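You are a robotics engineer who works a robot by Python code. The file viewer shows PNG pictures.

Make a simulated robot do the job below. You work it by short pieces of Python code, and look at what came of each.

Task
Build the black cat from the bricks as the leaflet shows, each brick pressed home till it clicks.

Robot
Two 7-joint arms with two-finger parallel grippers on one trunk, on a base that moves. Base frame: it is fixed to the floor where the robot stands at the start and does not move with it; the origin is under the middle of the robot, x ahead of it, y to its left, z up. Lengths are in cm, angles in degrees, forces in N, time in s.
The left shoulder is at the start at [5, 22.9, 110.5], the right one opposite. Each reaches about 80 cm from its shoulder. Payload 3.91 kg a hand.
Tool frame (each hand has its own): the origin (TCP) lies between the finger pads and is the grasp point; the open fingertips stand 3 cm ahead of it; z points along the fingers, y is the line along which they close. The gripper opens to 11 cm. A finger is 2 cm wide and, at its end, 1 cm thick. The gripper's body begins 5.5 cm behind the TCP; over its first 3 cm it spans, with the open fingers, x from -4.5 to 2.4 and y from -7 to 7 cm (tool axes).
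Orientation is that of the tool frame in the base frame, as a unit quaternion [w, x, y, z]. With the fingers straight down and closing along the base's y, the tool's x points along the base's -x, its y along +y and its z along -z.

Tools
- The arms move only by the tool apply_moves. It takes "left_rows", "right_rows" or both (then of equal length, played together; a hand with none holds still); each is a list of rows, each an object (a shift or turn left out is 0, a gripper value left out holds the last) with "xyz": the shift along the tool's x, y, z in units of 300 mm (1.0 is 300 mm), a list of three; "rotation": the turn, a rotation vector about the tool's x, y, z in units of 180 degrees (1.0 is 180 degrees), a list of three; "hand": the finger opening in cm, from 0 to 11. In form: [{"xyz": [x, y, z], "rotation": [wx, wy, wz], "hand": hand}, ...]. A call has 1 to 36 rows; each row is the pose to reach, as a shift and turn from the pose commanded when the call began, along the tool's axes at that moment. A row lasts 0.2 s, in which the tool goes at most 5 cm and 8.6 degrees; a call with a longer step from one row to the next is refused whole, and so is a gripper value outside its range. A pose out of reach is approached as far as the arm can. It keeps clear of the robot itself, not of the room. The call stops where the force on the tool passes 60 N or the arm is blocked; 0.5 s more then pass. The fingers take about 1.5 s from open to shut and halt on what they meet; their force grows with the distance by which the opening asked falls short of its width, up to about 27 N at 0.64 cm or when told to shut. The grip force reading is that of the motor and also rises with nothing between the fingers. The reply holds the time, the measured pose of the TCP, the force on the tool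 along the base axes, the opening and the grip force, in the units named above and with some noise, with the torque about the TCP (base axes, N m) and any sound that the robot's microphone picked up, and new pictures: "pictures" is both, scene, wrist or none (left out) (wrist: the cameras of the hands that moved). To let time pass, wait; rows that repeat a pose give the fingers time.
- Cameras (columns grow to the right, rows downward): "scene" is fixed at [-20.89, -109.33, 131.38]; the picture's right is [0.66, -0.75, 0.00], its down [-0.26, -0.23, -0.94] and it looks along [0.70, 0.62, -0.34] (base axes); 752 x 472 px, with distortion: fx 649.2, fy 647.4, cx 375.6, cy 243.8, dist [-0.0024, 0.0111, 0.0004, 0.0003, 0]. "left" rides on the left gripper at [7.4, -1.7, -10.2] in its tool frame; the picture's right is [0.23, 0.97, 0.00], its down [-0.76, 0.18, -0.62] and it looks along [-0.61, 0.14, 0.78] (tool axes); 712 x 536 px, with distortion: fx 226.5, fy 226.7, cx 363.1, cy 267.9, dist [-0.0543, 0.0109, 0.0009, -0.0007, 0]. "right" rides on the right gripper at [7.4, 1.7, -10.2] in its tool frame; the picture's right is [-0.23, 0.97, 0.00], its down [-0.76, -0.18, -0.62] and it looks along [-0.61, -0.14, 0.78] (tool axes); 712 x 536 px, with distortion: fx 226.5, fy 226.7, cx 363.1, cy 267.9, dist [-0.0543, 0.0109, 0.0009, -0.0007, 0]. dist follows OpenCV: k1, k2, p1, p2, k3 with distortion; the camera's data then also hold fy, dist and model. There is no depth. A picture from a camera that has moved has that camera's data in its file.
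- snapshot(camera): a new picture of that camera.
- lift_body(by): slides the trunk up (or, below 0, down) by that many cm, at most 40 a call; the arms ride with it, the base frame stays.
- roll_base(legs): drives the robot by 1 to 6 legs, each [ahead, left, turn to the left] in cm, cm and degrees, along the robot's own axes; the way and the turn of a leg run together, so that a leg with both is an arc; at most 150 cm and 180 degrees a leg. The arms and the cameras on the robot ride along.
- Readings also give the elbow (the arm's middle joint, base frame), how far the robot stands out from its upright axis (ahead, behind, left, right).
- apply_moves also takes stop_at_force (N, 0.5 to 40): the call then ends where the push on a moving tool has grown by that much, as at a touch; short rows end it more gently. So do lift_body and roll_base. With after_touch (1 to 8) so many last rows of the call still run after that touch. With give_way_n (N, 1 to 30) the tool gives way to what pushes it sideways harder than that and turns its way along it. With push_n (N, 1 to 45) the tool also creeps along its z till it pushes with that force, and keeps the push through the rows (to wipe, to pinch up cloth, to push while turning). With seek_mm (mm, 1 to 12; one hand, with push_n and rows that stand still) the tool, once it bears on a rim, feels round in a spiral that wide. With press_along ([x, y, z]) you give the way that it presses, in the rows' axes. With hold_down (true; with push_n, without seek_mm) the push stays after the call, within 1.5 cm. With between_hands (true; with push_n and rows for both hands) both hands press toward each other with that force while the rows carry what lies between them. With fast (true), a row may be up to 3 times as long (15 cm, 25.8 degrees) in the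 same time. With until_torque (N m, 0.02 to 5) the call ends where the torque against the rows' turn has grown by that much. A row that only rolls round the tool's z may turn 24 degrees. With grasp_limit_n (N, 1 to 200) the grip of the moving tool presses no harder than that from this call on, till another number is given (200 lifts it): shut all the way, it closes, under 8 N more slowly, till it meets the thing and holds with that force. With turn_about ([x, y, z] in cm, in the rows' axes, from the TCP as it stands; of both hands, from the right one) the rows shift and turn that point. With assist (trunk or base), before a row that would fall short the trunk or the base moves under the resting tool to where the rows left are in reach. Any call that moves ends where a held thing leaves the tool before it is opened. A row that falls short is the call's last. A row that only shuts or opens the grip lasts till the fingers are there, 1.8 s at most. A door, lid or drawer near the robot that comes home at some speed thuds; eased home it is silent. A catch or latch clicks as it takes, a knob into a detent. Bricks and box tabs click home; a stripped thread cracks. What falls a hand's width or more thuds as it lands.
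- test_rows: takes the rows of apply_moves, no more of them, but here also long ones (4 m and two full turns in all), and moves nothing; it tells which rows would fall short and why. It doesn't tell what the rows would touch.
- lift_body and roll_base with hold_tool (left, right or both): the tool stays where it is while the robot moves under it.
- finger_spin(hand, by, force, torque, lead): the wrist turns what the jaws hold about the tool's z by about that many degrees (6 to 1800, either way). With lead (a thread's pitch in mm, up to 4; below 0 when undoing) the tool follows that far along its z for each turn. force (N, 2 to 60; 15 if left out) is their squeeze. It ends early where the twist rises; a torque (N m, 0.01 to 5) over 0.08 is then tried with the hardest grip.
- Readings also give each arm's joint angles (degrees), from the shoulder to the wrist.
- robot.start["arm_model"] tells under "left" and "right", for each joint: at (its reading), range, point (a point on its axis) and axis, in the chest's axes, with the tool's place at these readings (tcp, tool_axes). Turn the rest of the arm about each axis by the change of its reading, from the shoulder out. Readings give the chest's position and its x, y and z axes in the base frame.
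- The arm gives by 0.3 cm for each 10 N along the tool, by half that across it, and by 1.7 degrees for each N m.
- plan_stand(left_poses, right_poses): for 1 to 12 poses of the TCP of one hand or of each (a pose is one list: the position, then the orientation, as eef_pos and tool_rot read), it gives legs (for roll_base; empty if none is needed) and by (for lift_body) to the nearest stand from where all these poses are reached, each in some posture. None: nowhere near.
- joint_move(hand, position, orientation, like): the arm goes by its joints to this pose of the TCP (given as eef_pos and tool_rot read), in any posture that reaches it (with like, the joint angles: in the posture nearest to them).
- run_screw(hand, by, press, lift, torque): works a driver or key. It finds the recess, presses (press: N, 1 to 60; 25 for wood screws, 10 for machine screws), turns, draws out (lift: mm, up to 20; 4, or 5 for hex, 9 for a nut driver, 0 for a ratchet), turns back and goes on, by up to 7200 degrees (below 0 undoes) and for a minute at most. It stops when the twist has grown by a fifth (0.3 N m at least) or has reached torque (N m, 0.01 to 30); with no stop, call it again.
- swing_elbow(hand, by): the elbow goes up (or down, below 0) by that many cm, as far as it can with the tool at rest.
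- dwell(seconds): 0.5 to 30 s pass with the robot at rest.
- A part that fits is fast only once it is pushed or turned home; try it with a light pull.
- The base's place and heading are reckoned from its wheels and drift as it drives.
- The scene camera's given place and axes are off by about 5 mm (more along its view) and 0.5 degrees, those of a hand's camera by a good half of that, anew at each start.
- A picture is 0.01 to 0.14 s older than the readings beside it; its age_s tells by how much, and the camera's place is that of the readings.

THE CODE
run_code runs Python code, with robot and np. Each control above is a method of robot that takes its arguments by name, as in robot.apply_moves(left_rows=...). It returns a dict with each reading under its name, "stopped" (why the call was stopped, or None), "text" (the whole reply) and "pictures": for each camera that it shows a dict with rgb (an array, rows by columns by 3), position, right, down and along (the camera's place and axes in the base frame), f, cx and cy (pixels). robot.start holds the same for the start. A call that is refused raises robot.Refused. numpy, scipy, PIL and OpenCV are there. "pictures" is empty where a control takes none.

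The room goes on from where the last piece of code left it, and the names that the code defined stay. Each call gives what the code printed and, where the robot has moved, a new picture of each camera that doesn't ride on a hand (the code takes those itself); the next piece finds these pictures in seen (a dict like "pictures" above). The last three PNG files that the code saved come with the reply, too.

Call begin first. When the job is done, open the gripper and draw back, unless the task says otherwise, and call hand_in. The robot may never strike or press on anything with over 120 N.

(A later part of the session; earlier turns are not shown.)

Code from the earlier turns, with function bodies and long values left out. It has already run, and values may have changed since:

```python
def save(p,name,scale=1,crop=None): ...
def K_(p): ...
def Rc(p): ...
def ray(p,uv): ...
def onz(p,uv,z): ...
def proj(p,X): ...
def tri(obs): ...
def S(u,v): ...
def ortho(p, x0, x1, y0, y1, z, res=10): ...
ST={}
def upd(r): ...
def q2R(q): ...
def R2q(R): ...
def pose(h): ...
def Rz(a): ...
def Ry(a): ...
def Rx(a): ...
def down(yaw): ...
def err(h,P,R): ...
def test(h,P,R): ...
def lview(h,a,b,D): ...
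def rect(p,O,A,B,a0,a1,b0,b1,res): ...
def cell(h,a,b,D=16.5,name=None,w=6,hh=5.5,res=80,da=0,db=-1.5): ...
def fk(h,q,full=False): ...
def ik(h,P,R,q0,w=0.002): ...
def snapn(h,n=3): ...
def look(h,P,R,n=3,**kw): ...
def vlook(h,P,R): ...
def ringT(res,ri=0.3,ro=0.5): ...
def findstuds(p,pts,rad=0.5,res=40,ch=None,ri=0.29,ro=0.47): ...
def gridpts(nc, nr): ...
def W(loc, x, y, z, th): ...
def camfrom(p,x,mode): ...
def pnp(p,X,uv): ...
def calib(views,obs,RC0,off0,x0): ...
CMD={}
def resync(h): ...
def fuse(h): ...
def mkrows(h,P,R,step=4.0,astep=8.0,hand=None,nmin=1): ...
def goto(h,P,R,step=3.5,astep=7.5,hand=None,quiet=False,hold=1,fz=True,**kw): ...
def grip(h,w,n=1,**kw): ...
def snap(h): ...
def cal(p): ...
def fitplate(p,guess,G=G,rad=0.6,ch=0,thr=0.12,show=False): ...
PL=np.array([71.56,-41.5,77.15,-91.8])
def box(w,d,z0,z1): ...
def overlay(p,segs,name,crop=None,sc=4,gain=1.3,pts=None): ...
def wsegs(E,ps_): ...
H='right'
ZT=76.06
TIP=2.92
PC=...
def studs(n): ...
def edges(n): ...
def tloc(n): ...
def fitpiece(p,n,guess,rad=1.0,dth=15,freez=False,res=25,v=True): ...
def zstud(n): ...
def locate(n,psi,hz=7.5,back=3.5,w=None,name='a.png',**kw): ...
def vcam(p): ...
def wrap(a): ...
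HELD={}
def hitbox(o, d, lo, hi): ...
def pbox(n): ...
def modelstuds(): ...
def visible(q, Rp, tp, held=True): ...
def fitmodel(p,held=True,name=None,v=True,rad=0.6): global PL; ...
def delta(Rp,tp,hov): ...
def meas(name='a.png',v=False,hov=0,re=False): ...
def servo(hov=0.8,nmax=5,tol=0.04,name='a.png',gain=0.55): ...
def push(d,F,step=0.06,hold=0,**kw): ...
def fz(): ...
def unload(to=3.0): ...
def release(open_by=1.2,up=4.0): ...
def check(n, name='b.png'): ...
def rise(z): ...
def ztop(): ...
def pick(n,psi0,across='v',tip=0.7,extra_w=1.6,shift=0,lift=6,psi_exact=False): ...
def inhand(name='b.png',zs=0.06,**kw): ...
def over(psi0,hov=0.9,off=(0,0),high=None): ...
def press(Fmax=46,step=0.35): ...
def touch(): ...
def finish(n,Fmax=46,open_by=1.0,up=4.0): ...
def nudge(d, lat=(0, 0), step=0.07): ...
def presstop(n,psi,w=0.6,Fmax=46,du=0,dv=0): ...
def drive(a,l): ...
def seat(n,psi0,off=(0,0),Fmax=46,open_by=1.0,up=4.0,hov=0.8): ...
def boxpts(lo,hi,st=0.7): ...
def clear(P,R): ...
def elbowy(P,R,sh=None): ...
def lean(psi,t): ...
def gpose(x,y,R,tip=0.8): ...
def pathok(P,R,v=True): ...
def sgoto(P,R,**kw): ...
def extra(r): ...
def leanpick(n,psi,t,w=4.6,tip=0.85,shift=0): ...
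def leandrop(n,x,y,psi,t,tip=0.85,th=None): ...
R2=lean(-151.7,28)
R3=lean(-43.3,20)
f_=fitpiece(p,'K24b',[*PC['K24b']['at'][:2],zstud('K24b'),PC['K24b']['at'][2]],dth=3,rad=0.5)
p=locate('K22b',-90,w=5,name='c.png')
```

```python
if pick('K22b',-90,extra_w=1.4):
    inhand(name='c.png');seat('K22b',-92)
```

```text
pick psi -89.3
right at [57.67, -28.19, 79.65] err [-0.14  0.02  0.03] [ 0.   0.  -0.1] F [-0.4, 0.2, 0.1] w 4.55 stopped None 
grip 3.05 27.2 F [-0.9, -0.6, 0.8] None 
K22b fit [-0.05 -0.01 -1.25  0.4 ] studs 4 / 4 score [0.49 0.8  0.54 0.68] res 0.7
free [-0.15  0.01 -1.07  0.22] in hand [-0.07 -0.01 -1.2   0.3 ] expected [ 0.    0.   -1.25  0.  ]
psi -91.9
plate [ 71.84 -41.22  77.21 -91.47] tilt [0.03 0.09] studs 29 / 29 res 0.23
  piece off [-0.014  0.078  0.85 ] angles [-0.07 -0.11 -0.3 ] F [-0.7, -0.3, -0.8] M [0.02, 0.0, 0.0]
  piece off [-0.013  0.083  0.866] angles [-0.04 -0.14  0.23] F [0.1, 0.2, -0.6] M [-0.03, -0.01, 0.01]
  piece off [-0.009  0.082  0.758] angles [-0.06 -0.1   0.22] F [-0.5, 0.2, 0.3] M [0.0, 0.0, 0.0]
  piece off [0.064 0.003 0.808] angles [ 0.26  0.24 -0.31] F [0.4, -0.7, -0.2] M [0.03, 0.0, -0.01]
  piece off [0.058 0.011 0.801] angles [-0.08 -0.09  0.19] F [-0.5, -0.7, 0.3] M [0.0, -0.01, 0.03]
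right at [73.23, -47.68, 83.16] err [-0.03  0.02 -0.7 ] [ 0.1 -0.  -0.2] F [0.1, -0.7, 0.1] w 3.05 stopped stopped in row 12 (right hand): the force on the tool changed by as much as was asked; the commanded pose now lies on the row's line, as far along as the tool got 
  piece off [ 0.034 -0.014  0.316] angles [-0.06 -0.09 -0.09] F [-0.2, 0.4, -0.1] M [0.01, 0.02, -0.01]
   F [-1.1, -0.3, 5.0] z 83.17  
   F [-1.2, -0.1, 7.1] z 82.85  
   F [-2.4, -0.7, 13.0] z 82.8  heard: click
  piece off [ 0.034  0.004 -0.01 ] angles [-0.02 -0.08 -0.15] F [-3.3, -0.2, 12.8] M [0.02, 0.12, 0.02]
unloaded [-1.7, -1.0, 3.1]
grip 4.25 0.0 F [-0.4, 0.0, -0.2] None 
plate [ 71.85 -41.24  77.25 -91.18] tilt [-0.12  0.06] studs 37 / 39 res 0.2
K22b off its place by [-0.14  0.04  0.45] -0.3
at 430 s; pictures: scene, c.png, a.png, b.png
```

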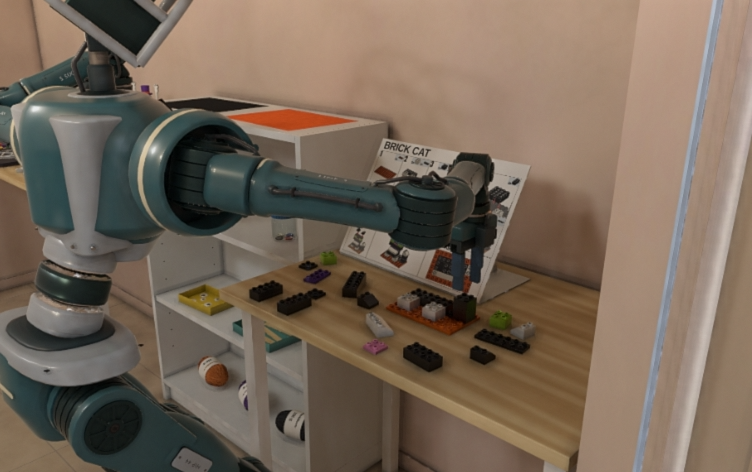

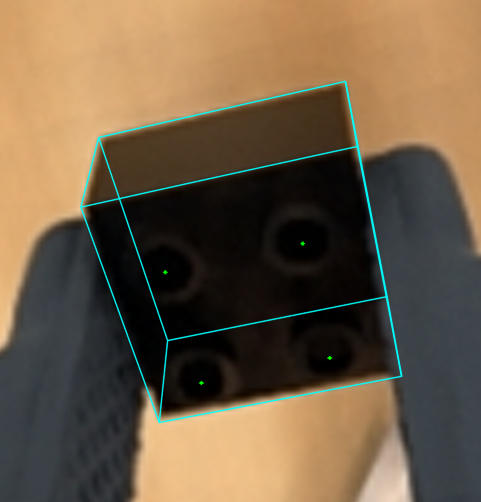

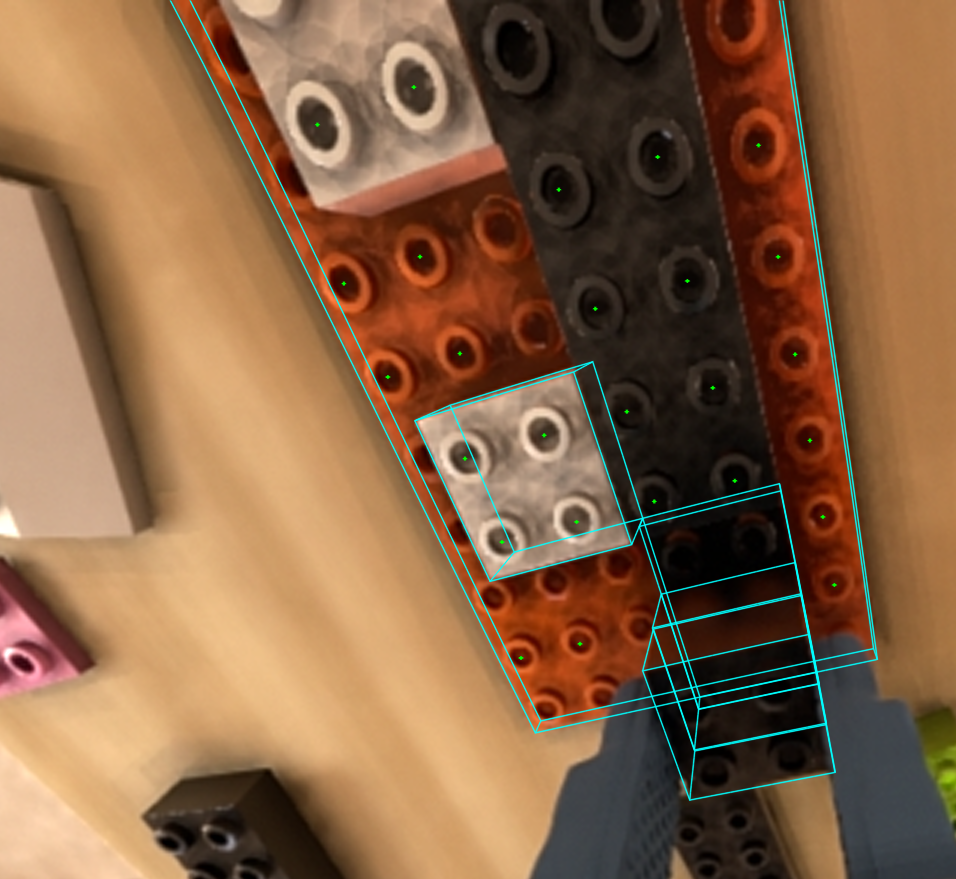

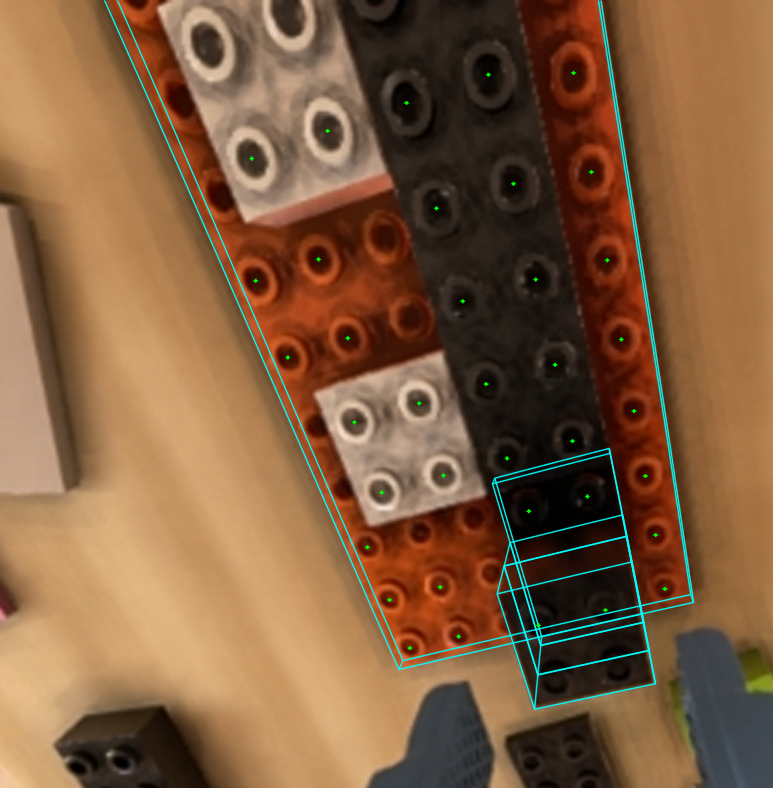

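```python
rise(90);sgoto([72,-50,90],down(-190));sgoto([75,-56,88],down(-280))
p=locate('WS22',-280,w=4.6,name='c.png',dth=20);save(p,'r.png',1.6,(0,0,712,400))
```

```text
path [ 72 -50  90] {'leaflet': 9.8, 'back': 20.0, 'right': 24.9, 'low': 13.4} elbow y -59.9 L 46.8 
path [ 75 -56  88] {'leaflet': 10.0, 'back': 21.2, 'right': 15.5, 'low': 11.4} elbow y -59.9 L 51.8 
WS22 fit [ 76.65 -58.45  78.43 169.33] studs 2 / 2 score [0.52 0.54] res 0.02
WS22 fit [ 76.65 -58.45  78.4  169.34] studs 2 / 2 score [0.52 0.54] res 0.0
at 438 s; pictures: scene, c.png, r.png
```

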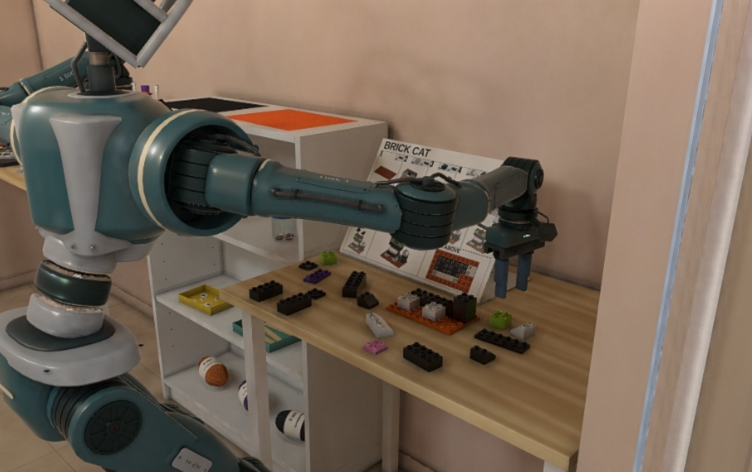

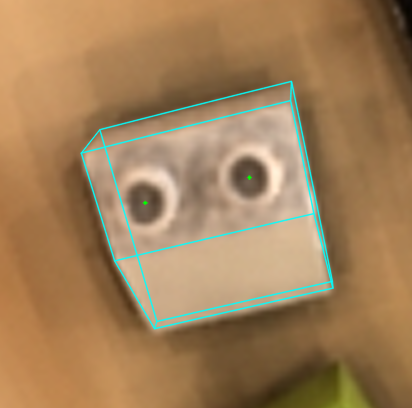

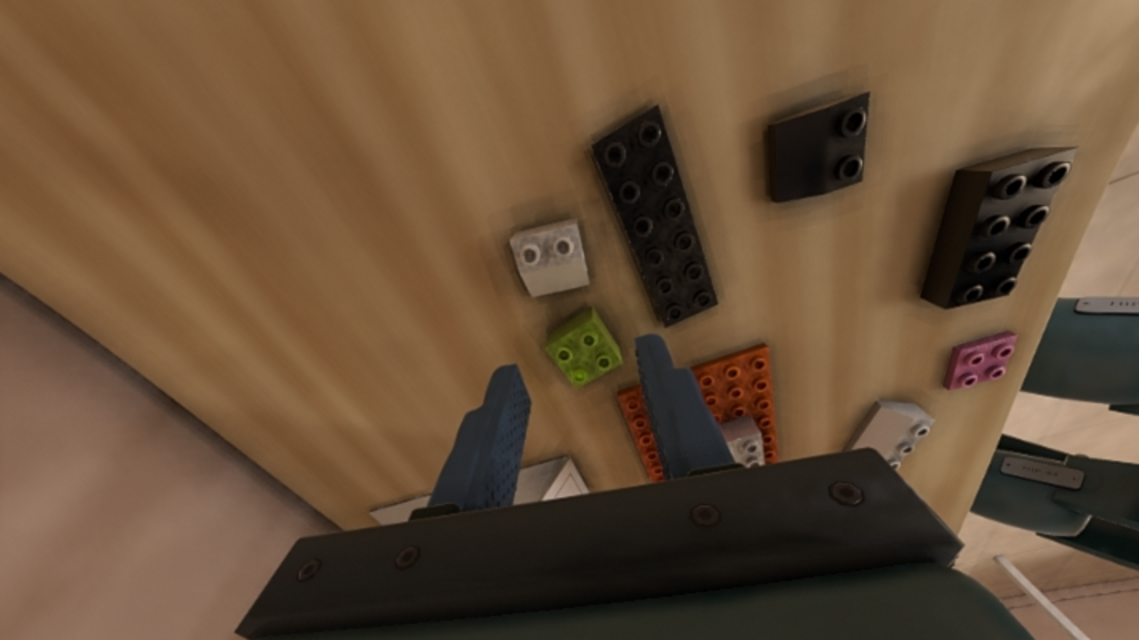

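```python
def yawnow():
    R=CMD[H][1];a=np.degrees(np.arctan2(R[1,1],R[0,1]))-90;e=-(ST[H+'_joint angles'][6]+136)
    return a+360*round((e-a)/360)
def travel(P,psi,**kw):
    # straight move with the yaw taken the way the wrist allows
    a0=yawnow();P0=CMD[H][0].copy();n=int(np.ceil(abs(psi-a0)/130)) or 1
    for i in range(1,n+1): r=sgoto(P0+(np.array(P)-P0)*i/n,down(a0+(psi-a0)*i/n),**kw)
    return r
def sgoto(P,R,**kw):
    assert pathok(P,R,v=False),'path refused'
    return goto(H,P,R,**{'quiet':True,**kw})
def over(psi0,hov=0.9,off=(0,0),high=None):
    n=HELD['n'];f=HELD['f'];c,a=tloc(n)
    psi=PL[3]+a-f[3]
    stepa=360 if PC[n].get('sl') else (90 if PC[n]['n']==(2,2) else 180)
    k=round((psi0-psi)/stepa);psi+=k*stepa;HELD['turn']=k*stepa
    P=W(c+[off[0],off[1],hov],*PL)-Rz(psi)@f[:3];R=down(psi)
    zs=max(ztop()+TIP+2.5,P[2]+1.5) if high is None else high
    rise(zs)
    travel([P[0],P[1],max(zs,min(CMD[H][0][2],zs+3))],psi)
    r=goto(H,P,R,step=0.8,quiet=True,stop_at_force=5)
    print('psi',round(psi,1));return r
def locate(n,psi,hz=7.5,back=3.5,w=None,name='c.png',**kw):
    x,y,th=PC[n]['at'];R=down(psi)
    P=np.array([x,y,ZT+TIP+hz])-R[:,0]*back
    zs=max(ztop()+TIP+2.0,P[2]);rise(zs);travel([P[0],P[1],zs],psi,hand=w)
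    if zs>P[2]+0.1: sgoto(P,R,hand=w)
    upd(robot.dwell(seconds=0.5));p=cal(snapn(H))
    f=fitpiece(p,n,[x,y,zstud(n),th],**kw);fitpiece(p,n,f,rad=0.2,dth=2,freez=True)
    PC[n]['at']=[f[0],f[1],f[3]]
    overlay(p,wsegs(edges(n),f),name,sc=5,pts=W(studs(n),*f),gain=1.8)
    return p
print(yawnow())
if pick('WS22',-280,across='u',extra_w=1.3,shift=0.25,tip=0.6):
    inhand(name='c.png');seat('WS22',-92)
```

```text
-280.0454775949347
pick psi -280.7
right at [76.57, -58.73, 79.62] err [ 0.03  0.03 -0.04] [0. 0. 0.] F [0.1, 0.5, 0.1] w 4.57 stopped None 
grip 3.04 27.5 F [0.0, 0.1, -0.3] None 
WS22 fit [ 0.23 -0.   -1.15 90.33] studs 2 / 2 score [0.3  0.32] res 0.45
free [ 0.44 -0.05 -1.51 90.49] in hand [ 0.23 -0.01 -1.15 90.3 ] expected [ 0.25  0.   -1.15 90.  ]
psi -91.5
plate [ 71.85 -41.26  77.17 -91.18] tilt [-0.01  0.06] studs 31 / 32 res 0.21
  piece off [-0.052  0.002  0.961] angles [-0.01 -0.16  0.  ] F [0.4, -0.3, 0.8] M [0.01, 0.0, -0.01]
  piece off [-0.038 -0.001  0.849] angles [-0.02 -0.11 -0.02] F [-0.8, 0.1, 0.4] M [0.0, -0.01, -0.01]
right at [73.27, -47.47, 85.11] err [ 0.05  0.01 -0.71] [ 0.1 -0.1 -0. ] F [-0.3, -0.4, 1.3] w 3.04 stopped stopped in row 14 (right hand): the force on the tool changed by as much as was asked; the commanded pose now lies on the row's line, as far along as the tool got 
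  piece off [-0.006  0.057  0.34 ] angles [-0.04 -0.16  0.  ] F [0.1, 0.4, 0.2] M [0.0, 0.0, 0.02]
   F [-0.7, -1.0, 5.7] z 85.01  
   F [-2.4, -0.8, 10.2] z 84.96  
   F [-1.2, -0.9, 11.1] z 84.73  heard: click
  piece off [ 0.021 -0.003 -0.076] angles [-0.08  0.03 -0.23] F [-2.8, -0.2, 11.1] M [-0.04, 0.06, 0.0]
unloaded [-0.7, -0.2, 4.6]
grip 4.26 0.1 F [-0.1, 0.1, 0.0] None 
plate [ 71.9  -41.24  77.16 -90.96] tilt [0.01 0.02] studs 39 / 39 res 0.2
WS22 off its place by [ 0.03 -0.02 -0.07] -0.2
at 466 s; pictures: scene, c.png, a.png, b.png
```

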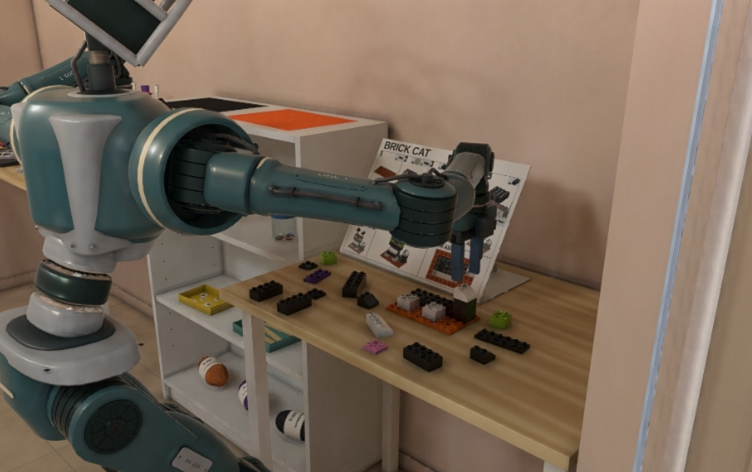

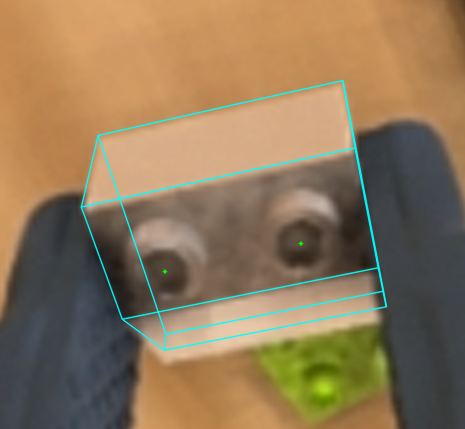

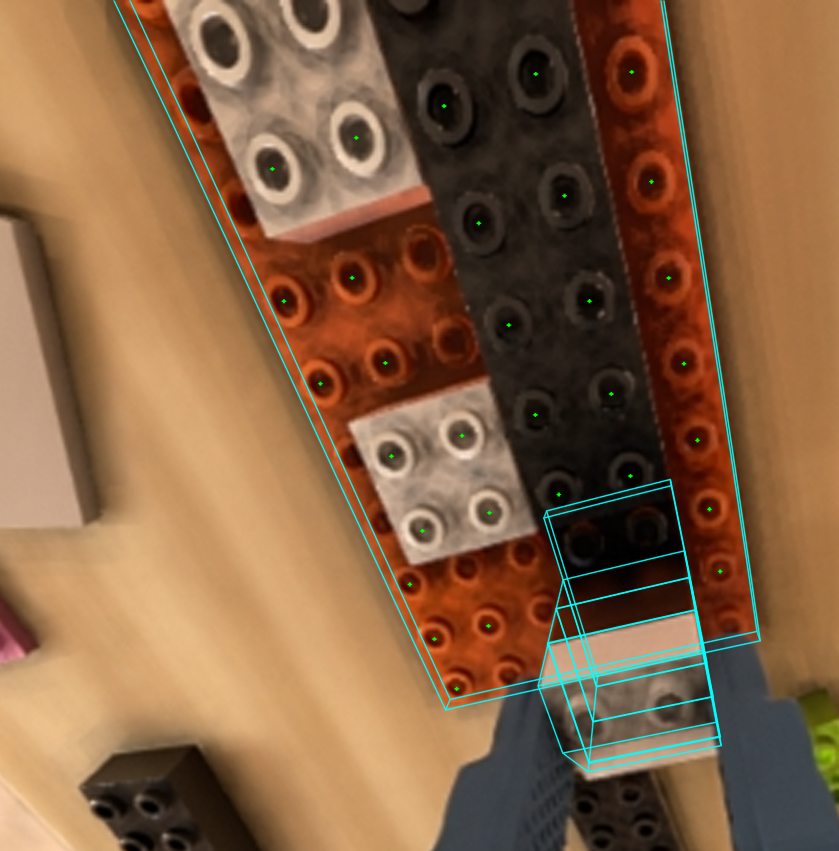

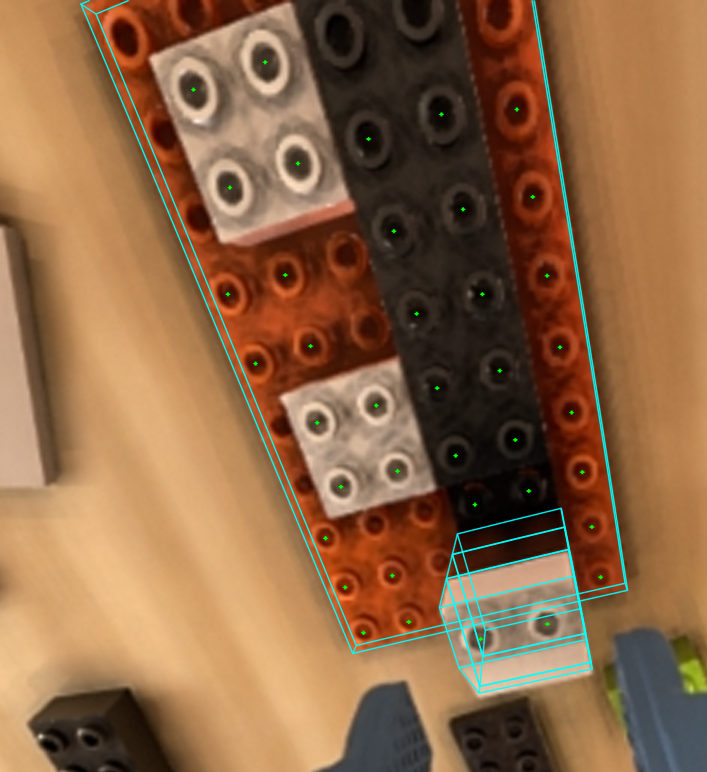

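```python
PC['K24b']['at'],PC['K24c']['at']=PC['K24c']['at'],PC['K24b']['at']
p=locate('K24a',-97,w=4.8,name='d.png')
if pick('K24a',-97,shift=-0.35):
    inhand(name='c.png');seat('K24a',0)
```

```text
K24a fit [ 56.03 -51.41  78.43 -97.57] studs 8 / 8 score [0.47 0.54 0.75 0.76 0.52 0.7  0.62 0.5 ] res 0.26
K24a fit [ 56.01 -51.44  78.28 -97.47] studs 8 / 8 score [0.47 0.55 0.75 0.76 0.52 0.7  0.61 0.5 ] res 0.16
pick psi -97.6
right at [55.95, -51.73, 79.68] err [ 0.03 -0.03  0.  ] [-0.1 -0.1 -0. ] F [0.0, -0.6, -0.5] w 4.76 stopped None 
grip 3.05 26.9 F [-0.5, -0.3, 0.5] None 
K24a fit [-0.31 -0.03 -1.25  0.25] studs 8 / 8 score [0.75 0.57 0.57 0.88 0.57 0.8  0.61 1.04] res 0.42
free [-0.39 -0.01 -1.1   0.22] in hand [-0.37 -0.02 -1.14  0.28] expected [-0.35  0.   -1.25  0.  ]
psi -1.2
plate [ 71.93 -41.23  77.17 -90.94] tilt [ 0.08 -0.03] studs 24 / 24 res 0.13
  piece off [0.038 0.048 0.882] angles [-0.01 -0.04 -0.17] F [0.4, -0.1, -0.4] M [-0.01, 0.0, -0.01]
  piece off [0.04  0.052 0.891] angles [ 0.02 -0.06 -0.19] F [0.5, 0.1, 0.0] M [-0.01, 0.02, -0.01]
  piece off [-0.026 -0.018  0.784] angles [ 0.03 -0.04  0.32] F [-0.3, 0.0, -0.8] M [-0.02, -0.02, 0.01]
right at [72.31, -38.08, 82.47] err [-0.03  0.07 -0.73] [-0.1 -0.  -0.2] F [-0.3, -0.1, 0.2] w 3.05 stopped stopped in row 12 (right hand): the force on the tool changed by as much as was asked; the commanded pose now lies on the row's line, as far along as the tool got 
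  piece off [0.008 0.008 0.362] angles [ 0.06 -0.03  0.04] F [-0.1, 0.0, -0.6] M [0.01, -0.03, -0.01]
   F [-0.9, -0.5, 5.2] z 82.45  
   F [-3.0, -1.0, 10.7] z 82.42  
   F [-3.4, -1.4, 15.2] z 82.16  heard: click
  piece off [0.001 0.008 0.038] angles [ 0.16 -0.01  0.02] F [-2.8, -2.3, 14.3] M [-0.01, 0.14, -0.04]
unloaded [-0.5, 0.1, 3.5]
grip 4.27 0.0 F [-0.4, 0.0, 0.5] None 
plate [ 71.89 -41.2   77.19 -90.72] tilt [0.22 0.11] studs 34 / 34 res 0.19
K24a off its place by [-0.01 -0.03  0.12] -0.1
at 497 s; pictures: scene, c.png, a.png, b.png
```

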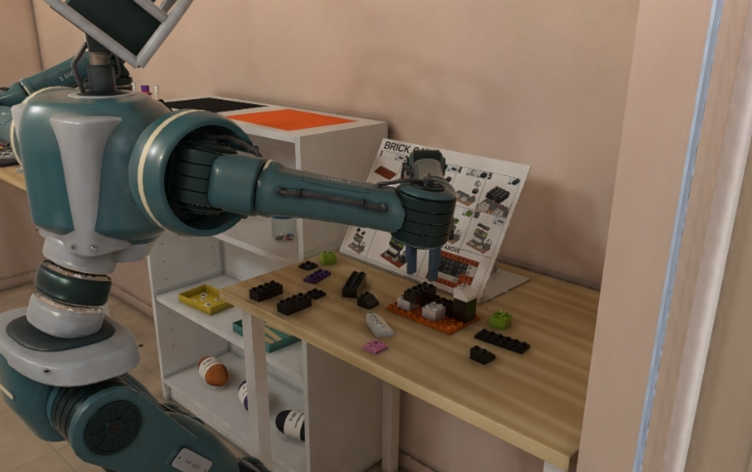

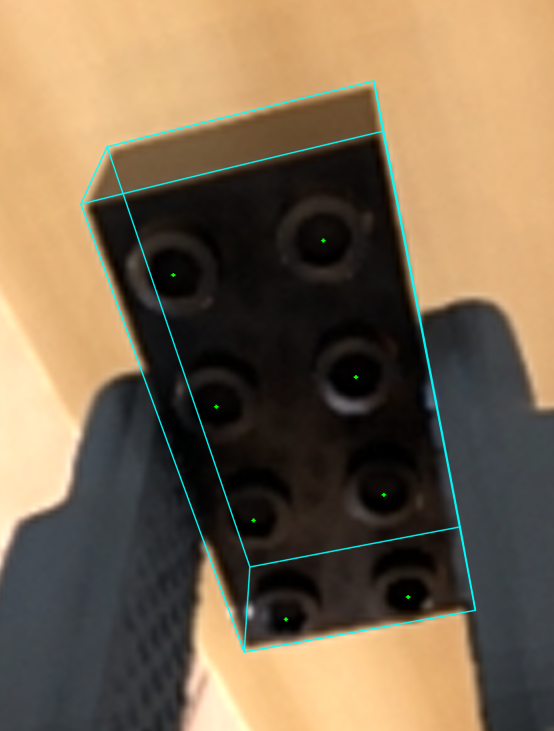

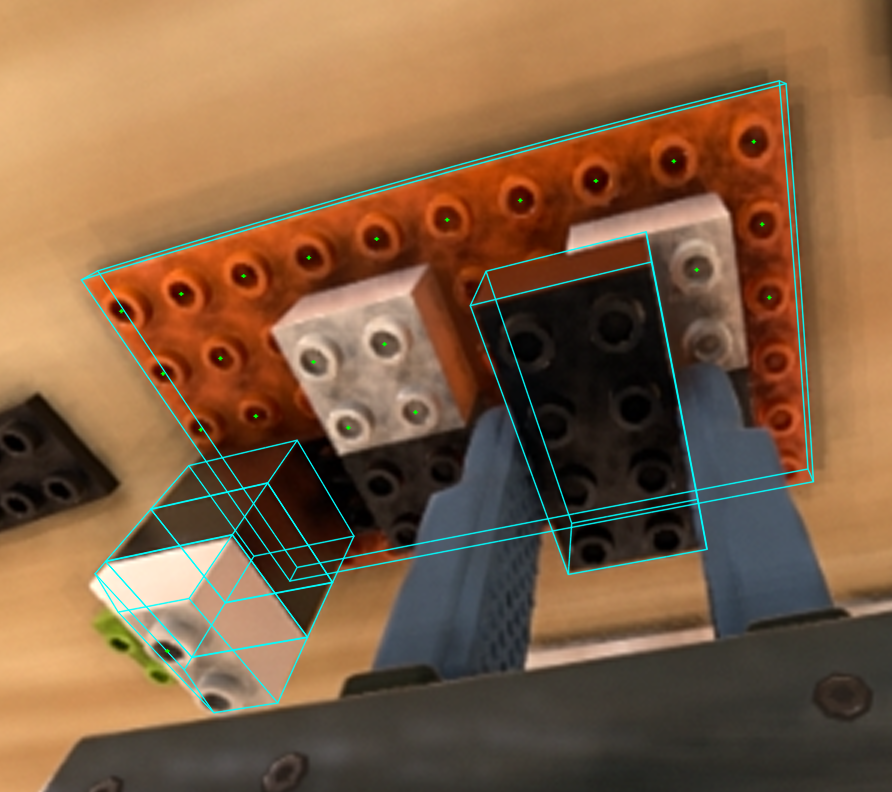

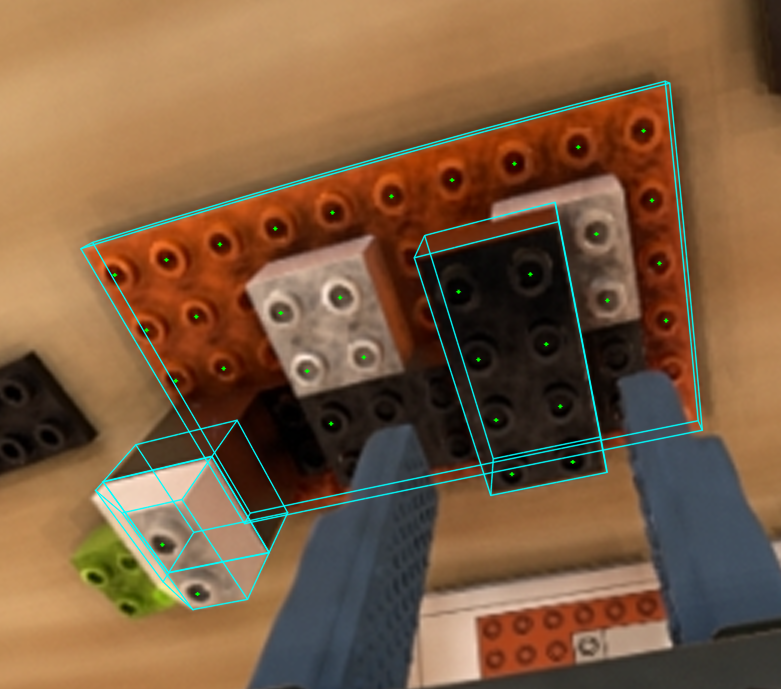

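```python
p=locate('K24b',-90,w=7.8,name='d.png')
if pick('K24b',-90,across='u',extra_w=1.4):
    inhand(name='c.png');seat('K24b',-91,off=(0.25,0))
```

```text
K24b fit [ 55.28 -10.67  78.43   0.28] studs 8 / 8 score [0.52 0.62 0.7  0.63 0.41 0.48 0.79 0.57] res 0.15
K24b fit [ 55.28 -10.68  78.38   0.31] studs 8 / 8 score [0.52 0.62 0.7  0.62 0.41 0.48 0.79 0.57] res 0.13
pick psi -89.7
right at [55.31, -10.55, 79.67] err [-0.03 -0.12  0.01] [ 0.  -0.3  0.1] F [-0.2, -0.2, 0.3] w 7.74 stopped None 
grip 6.27 27.5 F [-0.1, 0.1, 0.4] None 
K24b fit [ 0.1  -0.03 -1.25 90.26] studs 8 / 8 score [0.81 0.73 0.78 0.73 0.54 0.38 0.76 0.45] res 0.4
free [ 0.06 -0.01 -1.18 90.33] in hand [ 0.07 -0.02 -1.2  90.3 ] expected [ 0.    0.   -1.25 90.  ]
psi -91.0
plate [ 71.97 -41.22  77.18 -90.63] tilt [0.08 0.12] studs 21 / 21 res 0.15
  piece off [0.187 0.002 0.912] angles [ 0.06 -0.16 -0.21] F [-0.6, -0.5, 0.3] M [0.01, 0.0, -0.02]
  piece off [ 0.184 -0.     0.907] angles [ 0.07 -0.13 -0.2 ] F [0.2, 1.2, 0.6] M [0.02, 0.0, 0.01]
  piece off [ 0.043 -0.     0.805] angles [ 0.08 -0.1   0.29] F [0.0, 0.4, -0.4] M [-0.01, 0.02, 0.0]
  piece off [0.042 0.007 0.816] angles [ 0.06 -0.1   0.28] F [0.2, 0.0, 0.4] M [-0.02, 0.02, 0.0]
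  piece off [0.048 0.013 0.812] angles [-0.26  0.23 -0.19] F [0.0, 0.5, 0.7] M [-0.03, 0.01, 0.01]
right at [71.92, -41.14, 82.48] err [-0.    0.01 -0.7 ] [0. 0. 0.] F [0.3, 0.3, 1.0] w 6.27 stopped stopped in row 12 (right hand): the force on the tool changed by as much as was asked; the commanded pose now lies on the row's line, as far along as the tool got 
  piece off [ 0.024 -0.001  0.313] angles [-0.14  0.15  0.09] F [0.7, 0.0, 0.0] M [0.01, 0.01, 0.02]
   F [-1.1, 0.1, 6.2] z 82.47  
   F [-1.5, -1.8, 11.8] z 82.44  
   F [-3.1, -1.1, 13.6] z 82.3  heard: click
  piece off [ 0.021  0.002 -0.006] angles [-0.05  0.05  0.07] F [-3.2, -0.5, 13.8] M [-0.09, 0.05, 0.01]
unloaded [-1.9, 0.2, 3.1]
grip 7.43 0.1 F [-0.1, 0.0, -0.2] None 
plate [ 71.96 -41.13  77.18 -91.01] tilt [0.06 0.26] studs 34 / 34 res 0.21
K24b off its place by [-0.03  0.01  0.09] -0.1
at 532 s; pictures: scene, c.png, a.png, b.png
```

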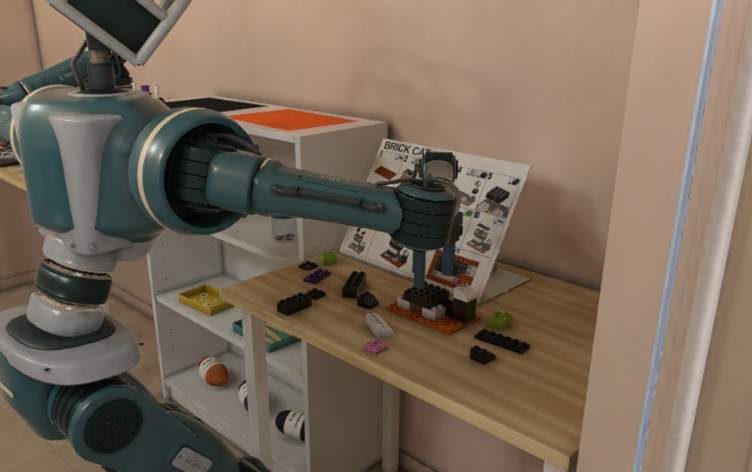

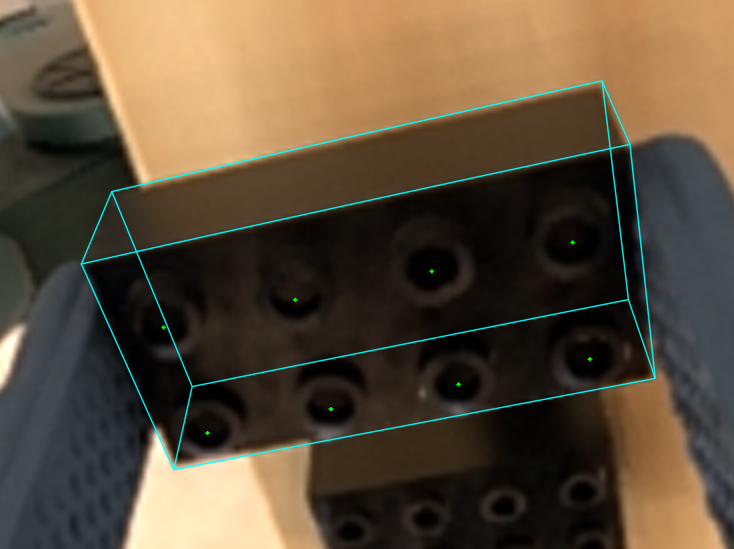

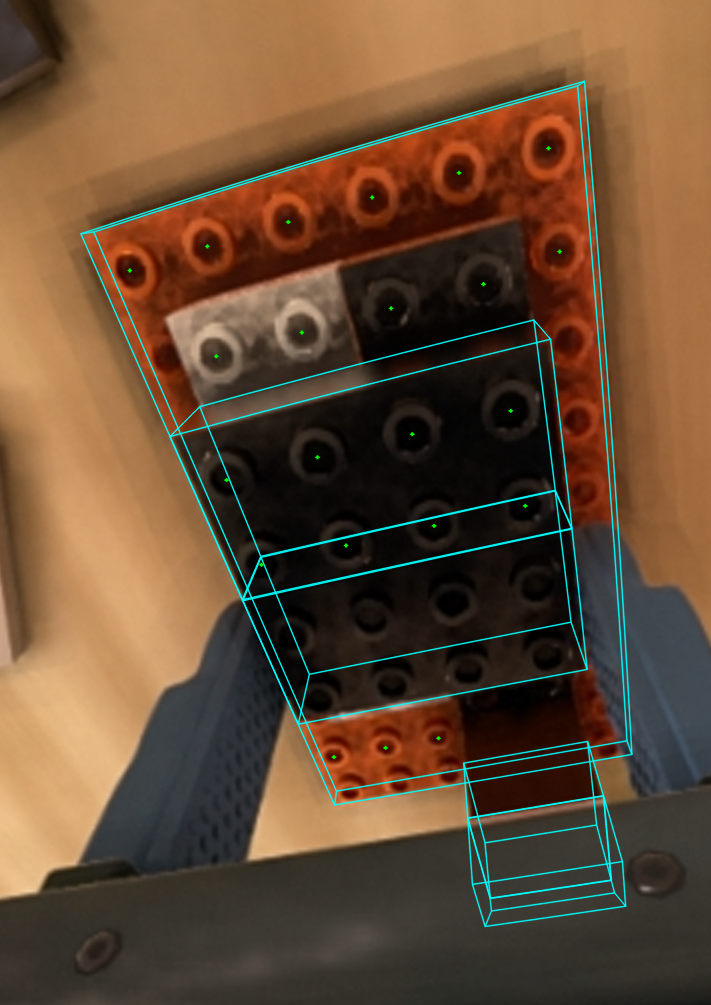

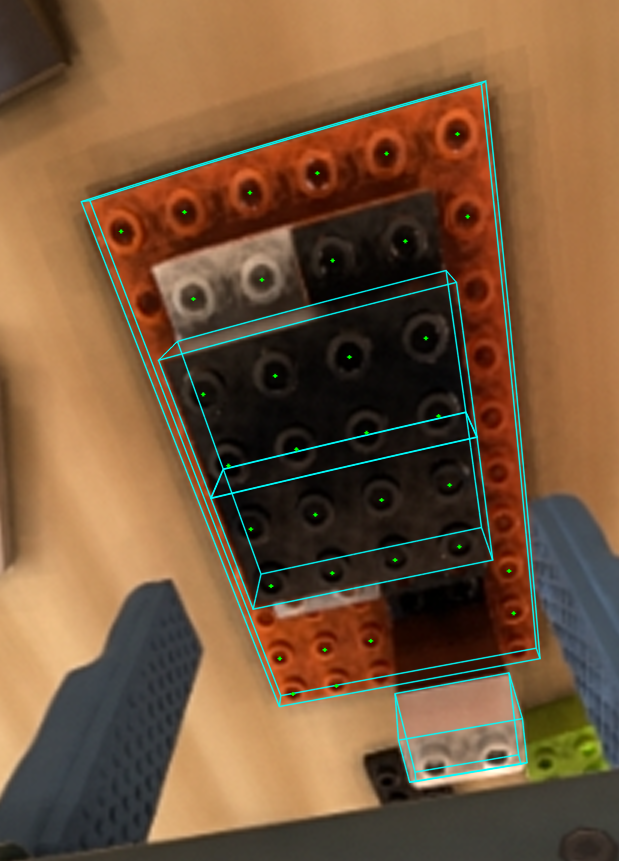

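```python
p=locate('K24c',0,w=4.8,name='d.png')
if pick('K24c',0):
    inhand(name='c.png');seat('K24c',-91)
```

```text
K24c fit [ 55.17 -19.68  78.43   0.25] studs 8 / 8 score [0.54 0.64 0.55 0.46 0.59 0.77 0.66 0.34] res 0.22
K24c fit [ 55.15 -19.67  78.55   0.23] studs 8 / 8 score [0.54 0.64 0.55 0.46 0.59 0.77 0.66 0.35] res 0.16
pick psi 0.3
right at [55.21, -19.71, 79.61] err [-0.04  0.03  0.07] [ 0.   0.  -0.2] F [-1.5, -0.6, 0.9] w 4.72 stopped None 
grip 3.07 27.2 F [0.2, -0.6, 1.0] None 
K24c fit [ 0.05 -0.03 -1.25  0.22] studs 8 / 8 score [0.6  0.38 0.67 1.06 0.56 0.55 0.68 1.07] res 0.35
free [-0.04 -0.01 -1.1   0.22] in hand [-0.02 -0.01 -1.14  0.28] expected [ 0.    0.   -1.25  0.  ]
psi -91.3
plate [ 71.96 -41.19  77.19 -90.91] tilt [0.02 0.03] studs 15 / 15 res 0.24
  piece off [-0.014  0.075  0.831] angles [-0.18 -0.11 -0.09] F [-0.1, 0.2, -0.6] M [0.02, 0.01, -0.04]
  piece off [-0.001  0.065  0.829] angles [ 0.1   0.17 -0.09] F [0.3, 0.3, 0.2] M [0.02, -0.03, -0.04]
  piece off [-0.073 -0.004  0.724] angles [ 0.07  0.24 -0.08] F [0.5, 0.7, -0.8] M [0.01, 0.0, -0.02]
  piece off [-0.02   0.073  0.812] angles [-0.23 -0.15 -0.06] F [0.1, -0.8, 0.0] M [-0.03, 0.01, 0.0]
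  piece off [ 0.058 -0.002  0.802] angles [-0.23 -0.11 -0.06] F [0.2, 0.4, -0.4] M [-0.01, 0.02, -0.02]
right at [73.35, -39.47, 84.48] err [ 0.14 -0.19 -0.72] [ 0.1 -0.3  0.2] F [0.0, -0.4, 0.4] w 3.07 stopped stopped in row 12 (right hand): the force on the tool changed by as much as was asked; the commanded pose now lies on the row's line, as far along as the tool got 
  piece off [ 0.003 -0.008  0.361] angles [-0.21 -0.22 -0.06] F [0.7, -0.7, -0.7] M [-0.02, -0.03, 0.02]
   F [-1.8, -1.0, 9.4] z 84.46  
   F [-2.1, -1.8, 12.8] z 84.44  
   F [-2.9, -1.8, 18.1] z 84.29  
   F [-3.6, -1.2, 19.4] z 84.07  heard: click
  piece off [ 0.001 -0.006 -0.005] angles [ 0.1  -0.22 -0.1 ] F [-3.7, -2.2, 19.7] M [-0.05, 0.18, 0.05]
unloaded [-0.9, -1.1, 3.2]
grip 4.24 0.1 F [0.6, 0.0, -0.8] None 
plate [ 71.96 -41.02  77.28 -91.07] tilt [0.04 0.07] studs 26 / 26 res 0.18
K24c off its place by [-0.02  0.    0.04] -0.2
at 569 s; pictures: scene, c.png, a.png, b.png
```

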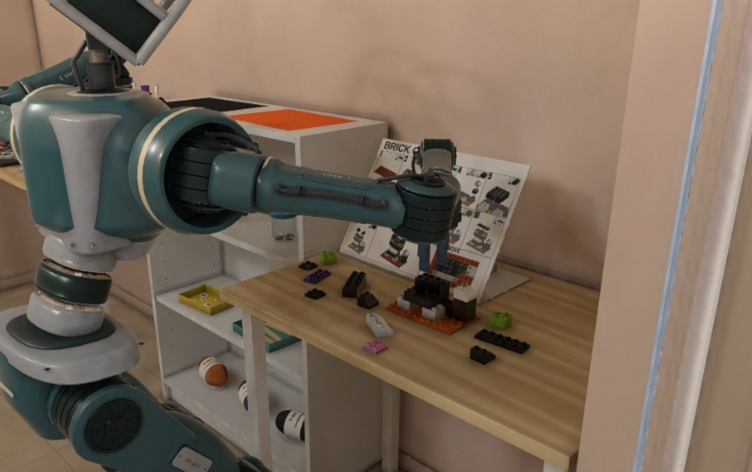

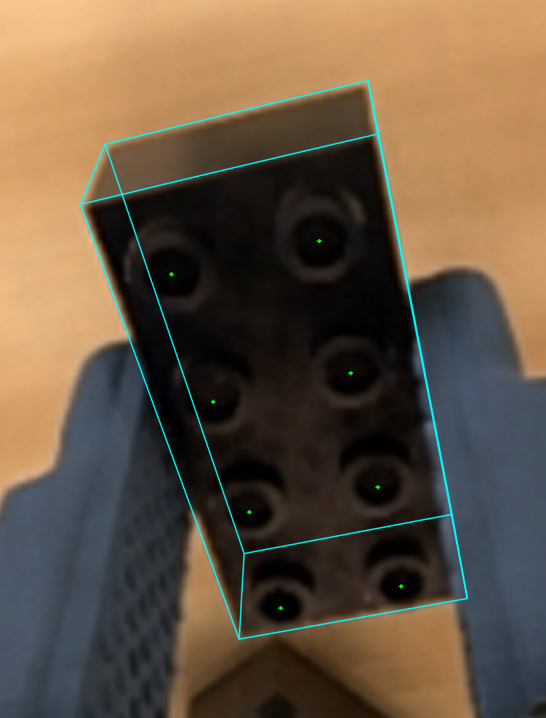

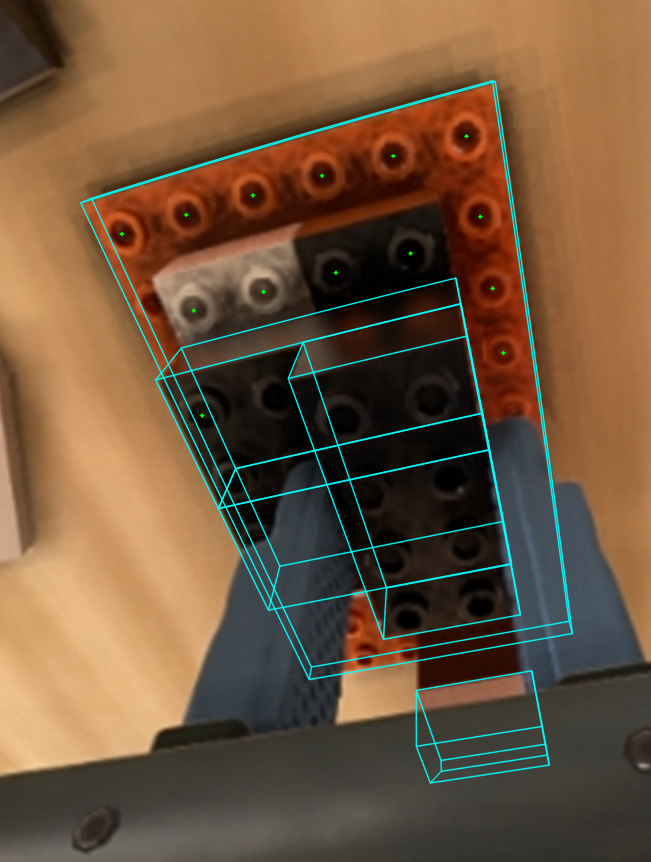

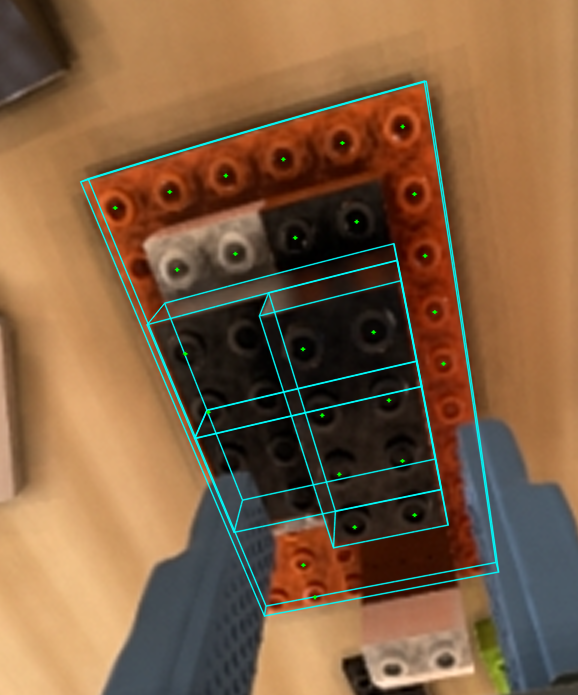

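```python
p=locate('WS24',-208,w=7.8,name='d.png')
print(PC['WS24']['at'])
if pick('WS24',-208,across='u',extra_w=1.3,shift=-0.25,tip=0.55):
    inhand(name='c.png')
    r=over(0,off=(0,-0.25))
    if not r['stopped']: servo(0.8);touch()
```

```text
WS24 fit [ 60.11 -37.9   78.43  62.21] studs 4 / 4 score [0.66 0.52 0.47 0.53] res 0.08
WS24 fit [ 60.11 -37.89  78.4   62.21] studs 4 / 4 score [0.66 0.52 0.47 0.53] res 0.05
[np.float64(60.11309661903342), np.float64(-37.89968228169866), np.float64(62.21278832487601)]
pick psi -207.8
right at [59.86, -37.83, 79.47] err [0.03 0.05 0.06] [-0.1  0.1 -0.2] F [0.3, 0.1, 0.3] w 7.74 stopped None 
grip 6.25 27.2 F [0.2, 0.6, 0.3] None 
WS24 fit [ -0.09  -0.02  -1.1  -89.58] studs 4 / 4 score [0.55 0.5  0.53 0.41] res 0.21
free [ -0.07  -0.03  -1.12 -89.56] in hand [ -0.1   -0.02  -1.08 -89.69] expected [ -0.25   0.    -1.1  -90.  ]
psi -1.4
plate [ 71.91 -41.12  77.13 -90.91] tilt [0.06 0.03] studs 15 / 15 res 0.14
  piece off [-0.141 -0.121  0.991] angles [-0.15 -0.21 -0.38] F [0.3, -0.1, -0.3] M [0.01, 0.02, -0.01]
  piece off [-0.012  0.001  0.818] angles [0.12 0.13 0.06] F [-0.2, -0.1, 0.3] M [-0.01, -0.01, 0.01]
right at [70.41, -39.53, 84.45] err [-0.07  0.05 -0.81] [-0.1  0.1  0. ] F [-0.5, 0.8, -0.3] w 6.25 stopped stopped in row 13 (right hand): the force on the tool changed by as much as was asked; the commanded pose now lies on the row's line, as far along as the tool got 
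  piece off [ 0.037 -0.067  0.353] angles [0.37 0.09 0.05] F [0.0, -0.3, 1.3] M [0.01, -0.03, 0.02]
at 594 s; pictures: scene, d.png, c.png, a.png
```

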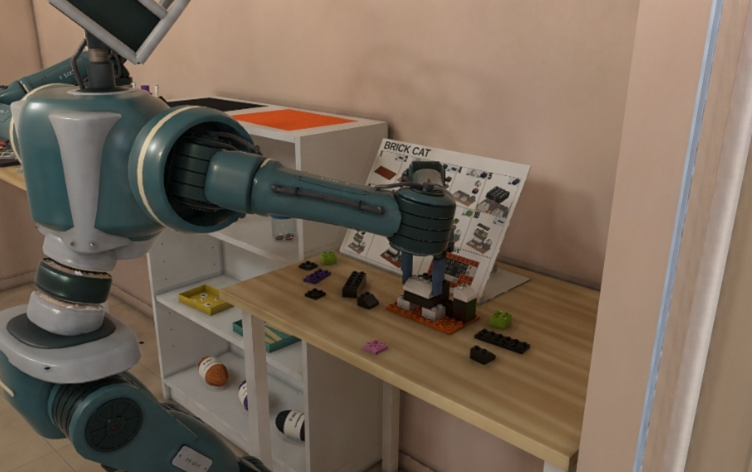

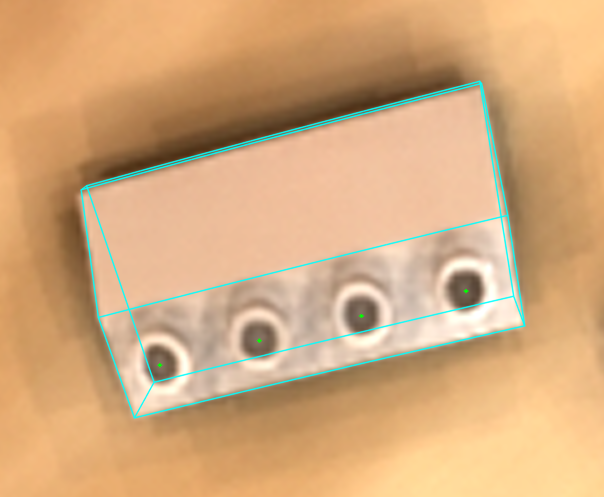

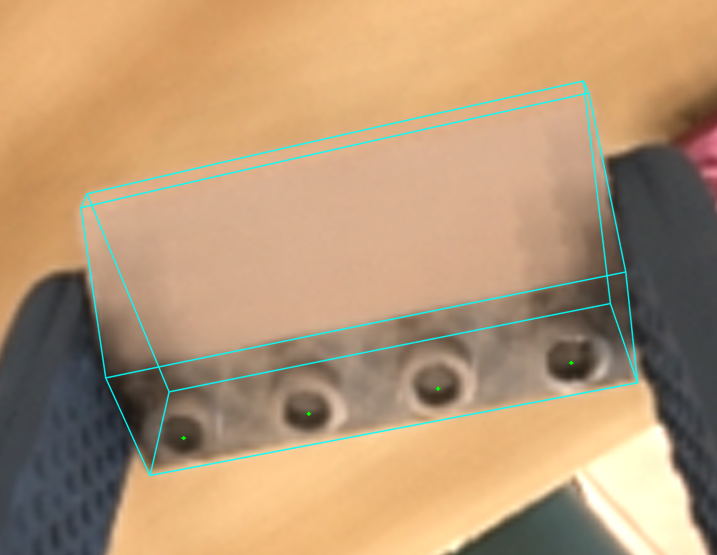

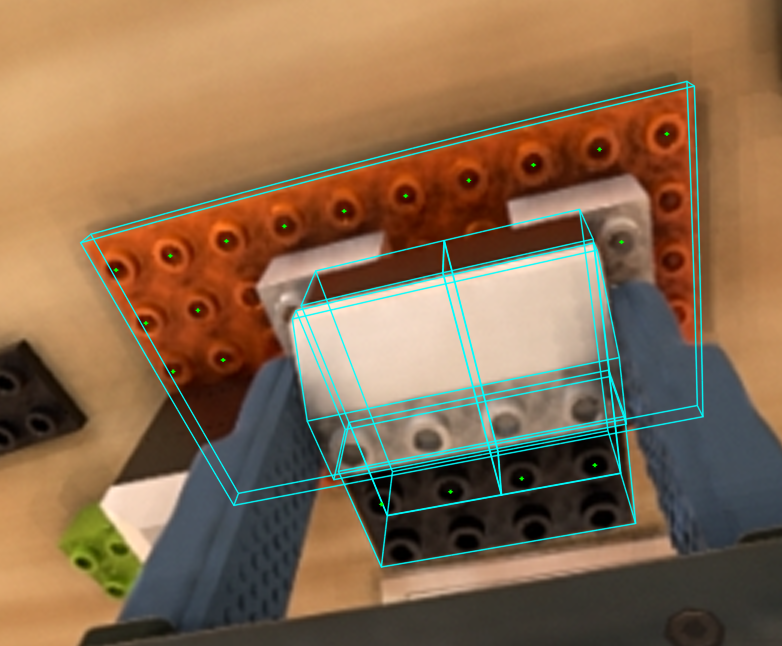

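```python
nudge(0.15,(0,0.04));finish('WS24',Fmax=36,open_by=0.9)
```

```text
F [0.2, 0.2, 5.0] z 84.44  
   F [-4.4, -1.5, 10.1] z 84.43  
   F [-2.5, -0.5, 18.0] z 84.43  
   F [-5.4, -1.6, 22.9] z 84.43  
   F [-6.7, -4.0, 29.4] z 84.42  
   F [-7.0, -3.3, 35.6] z 84.3  
  piece off [ 0.024 -0.035  0.268] angles [ 0.76 -0.1  -0.02] F [-7.5, -2.7, 34.5] M [-0.13, 0.21, -0.03]
NOT HOME
at 604 s; pictures: scene, a.png
```

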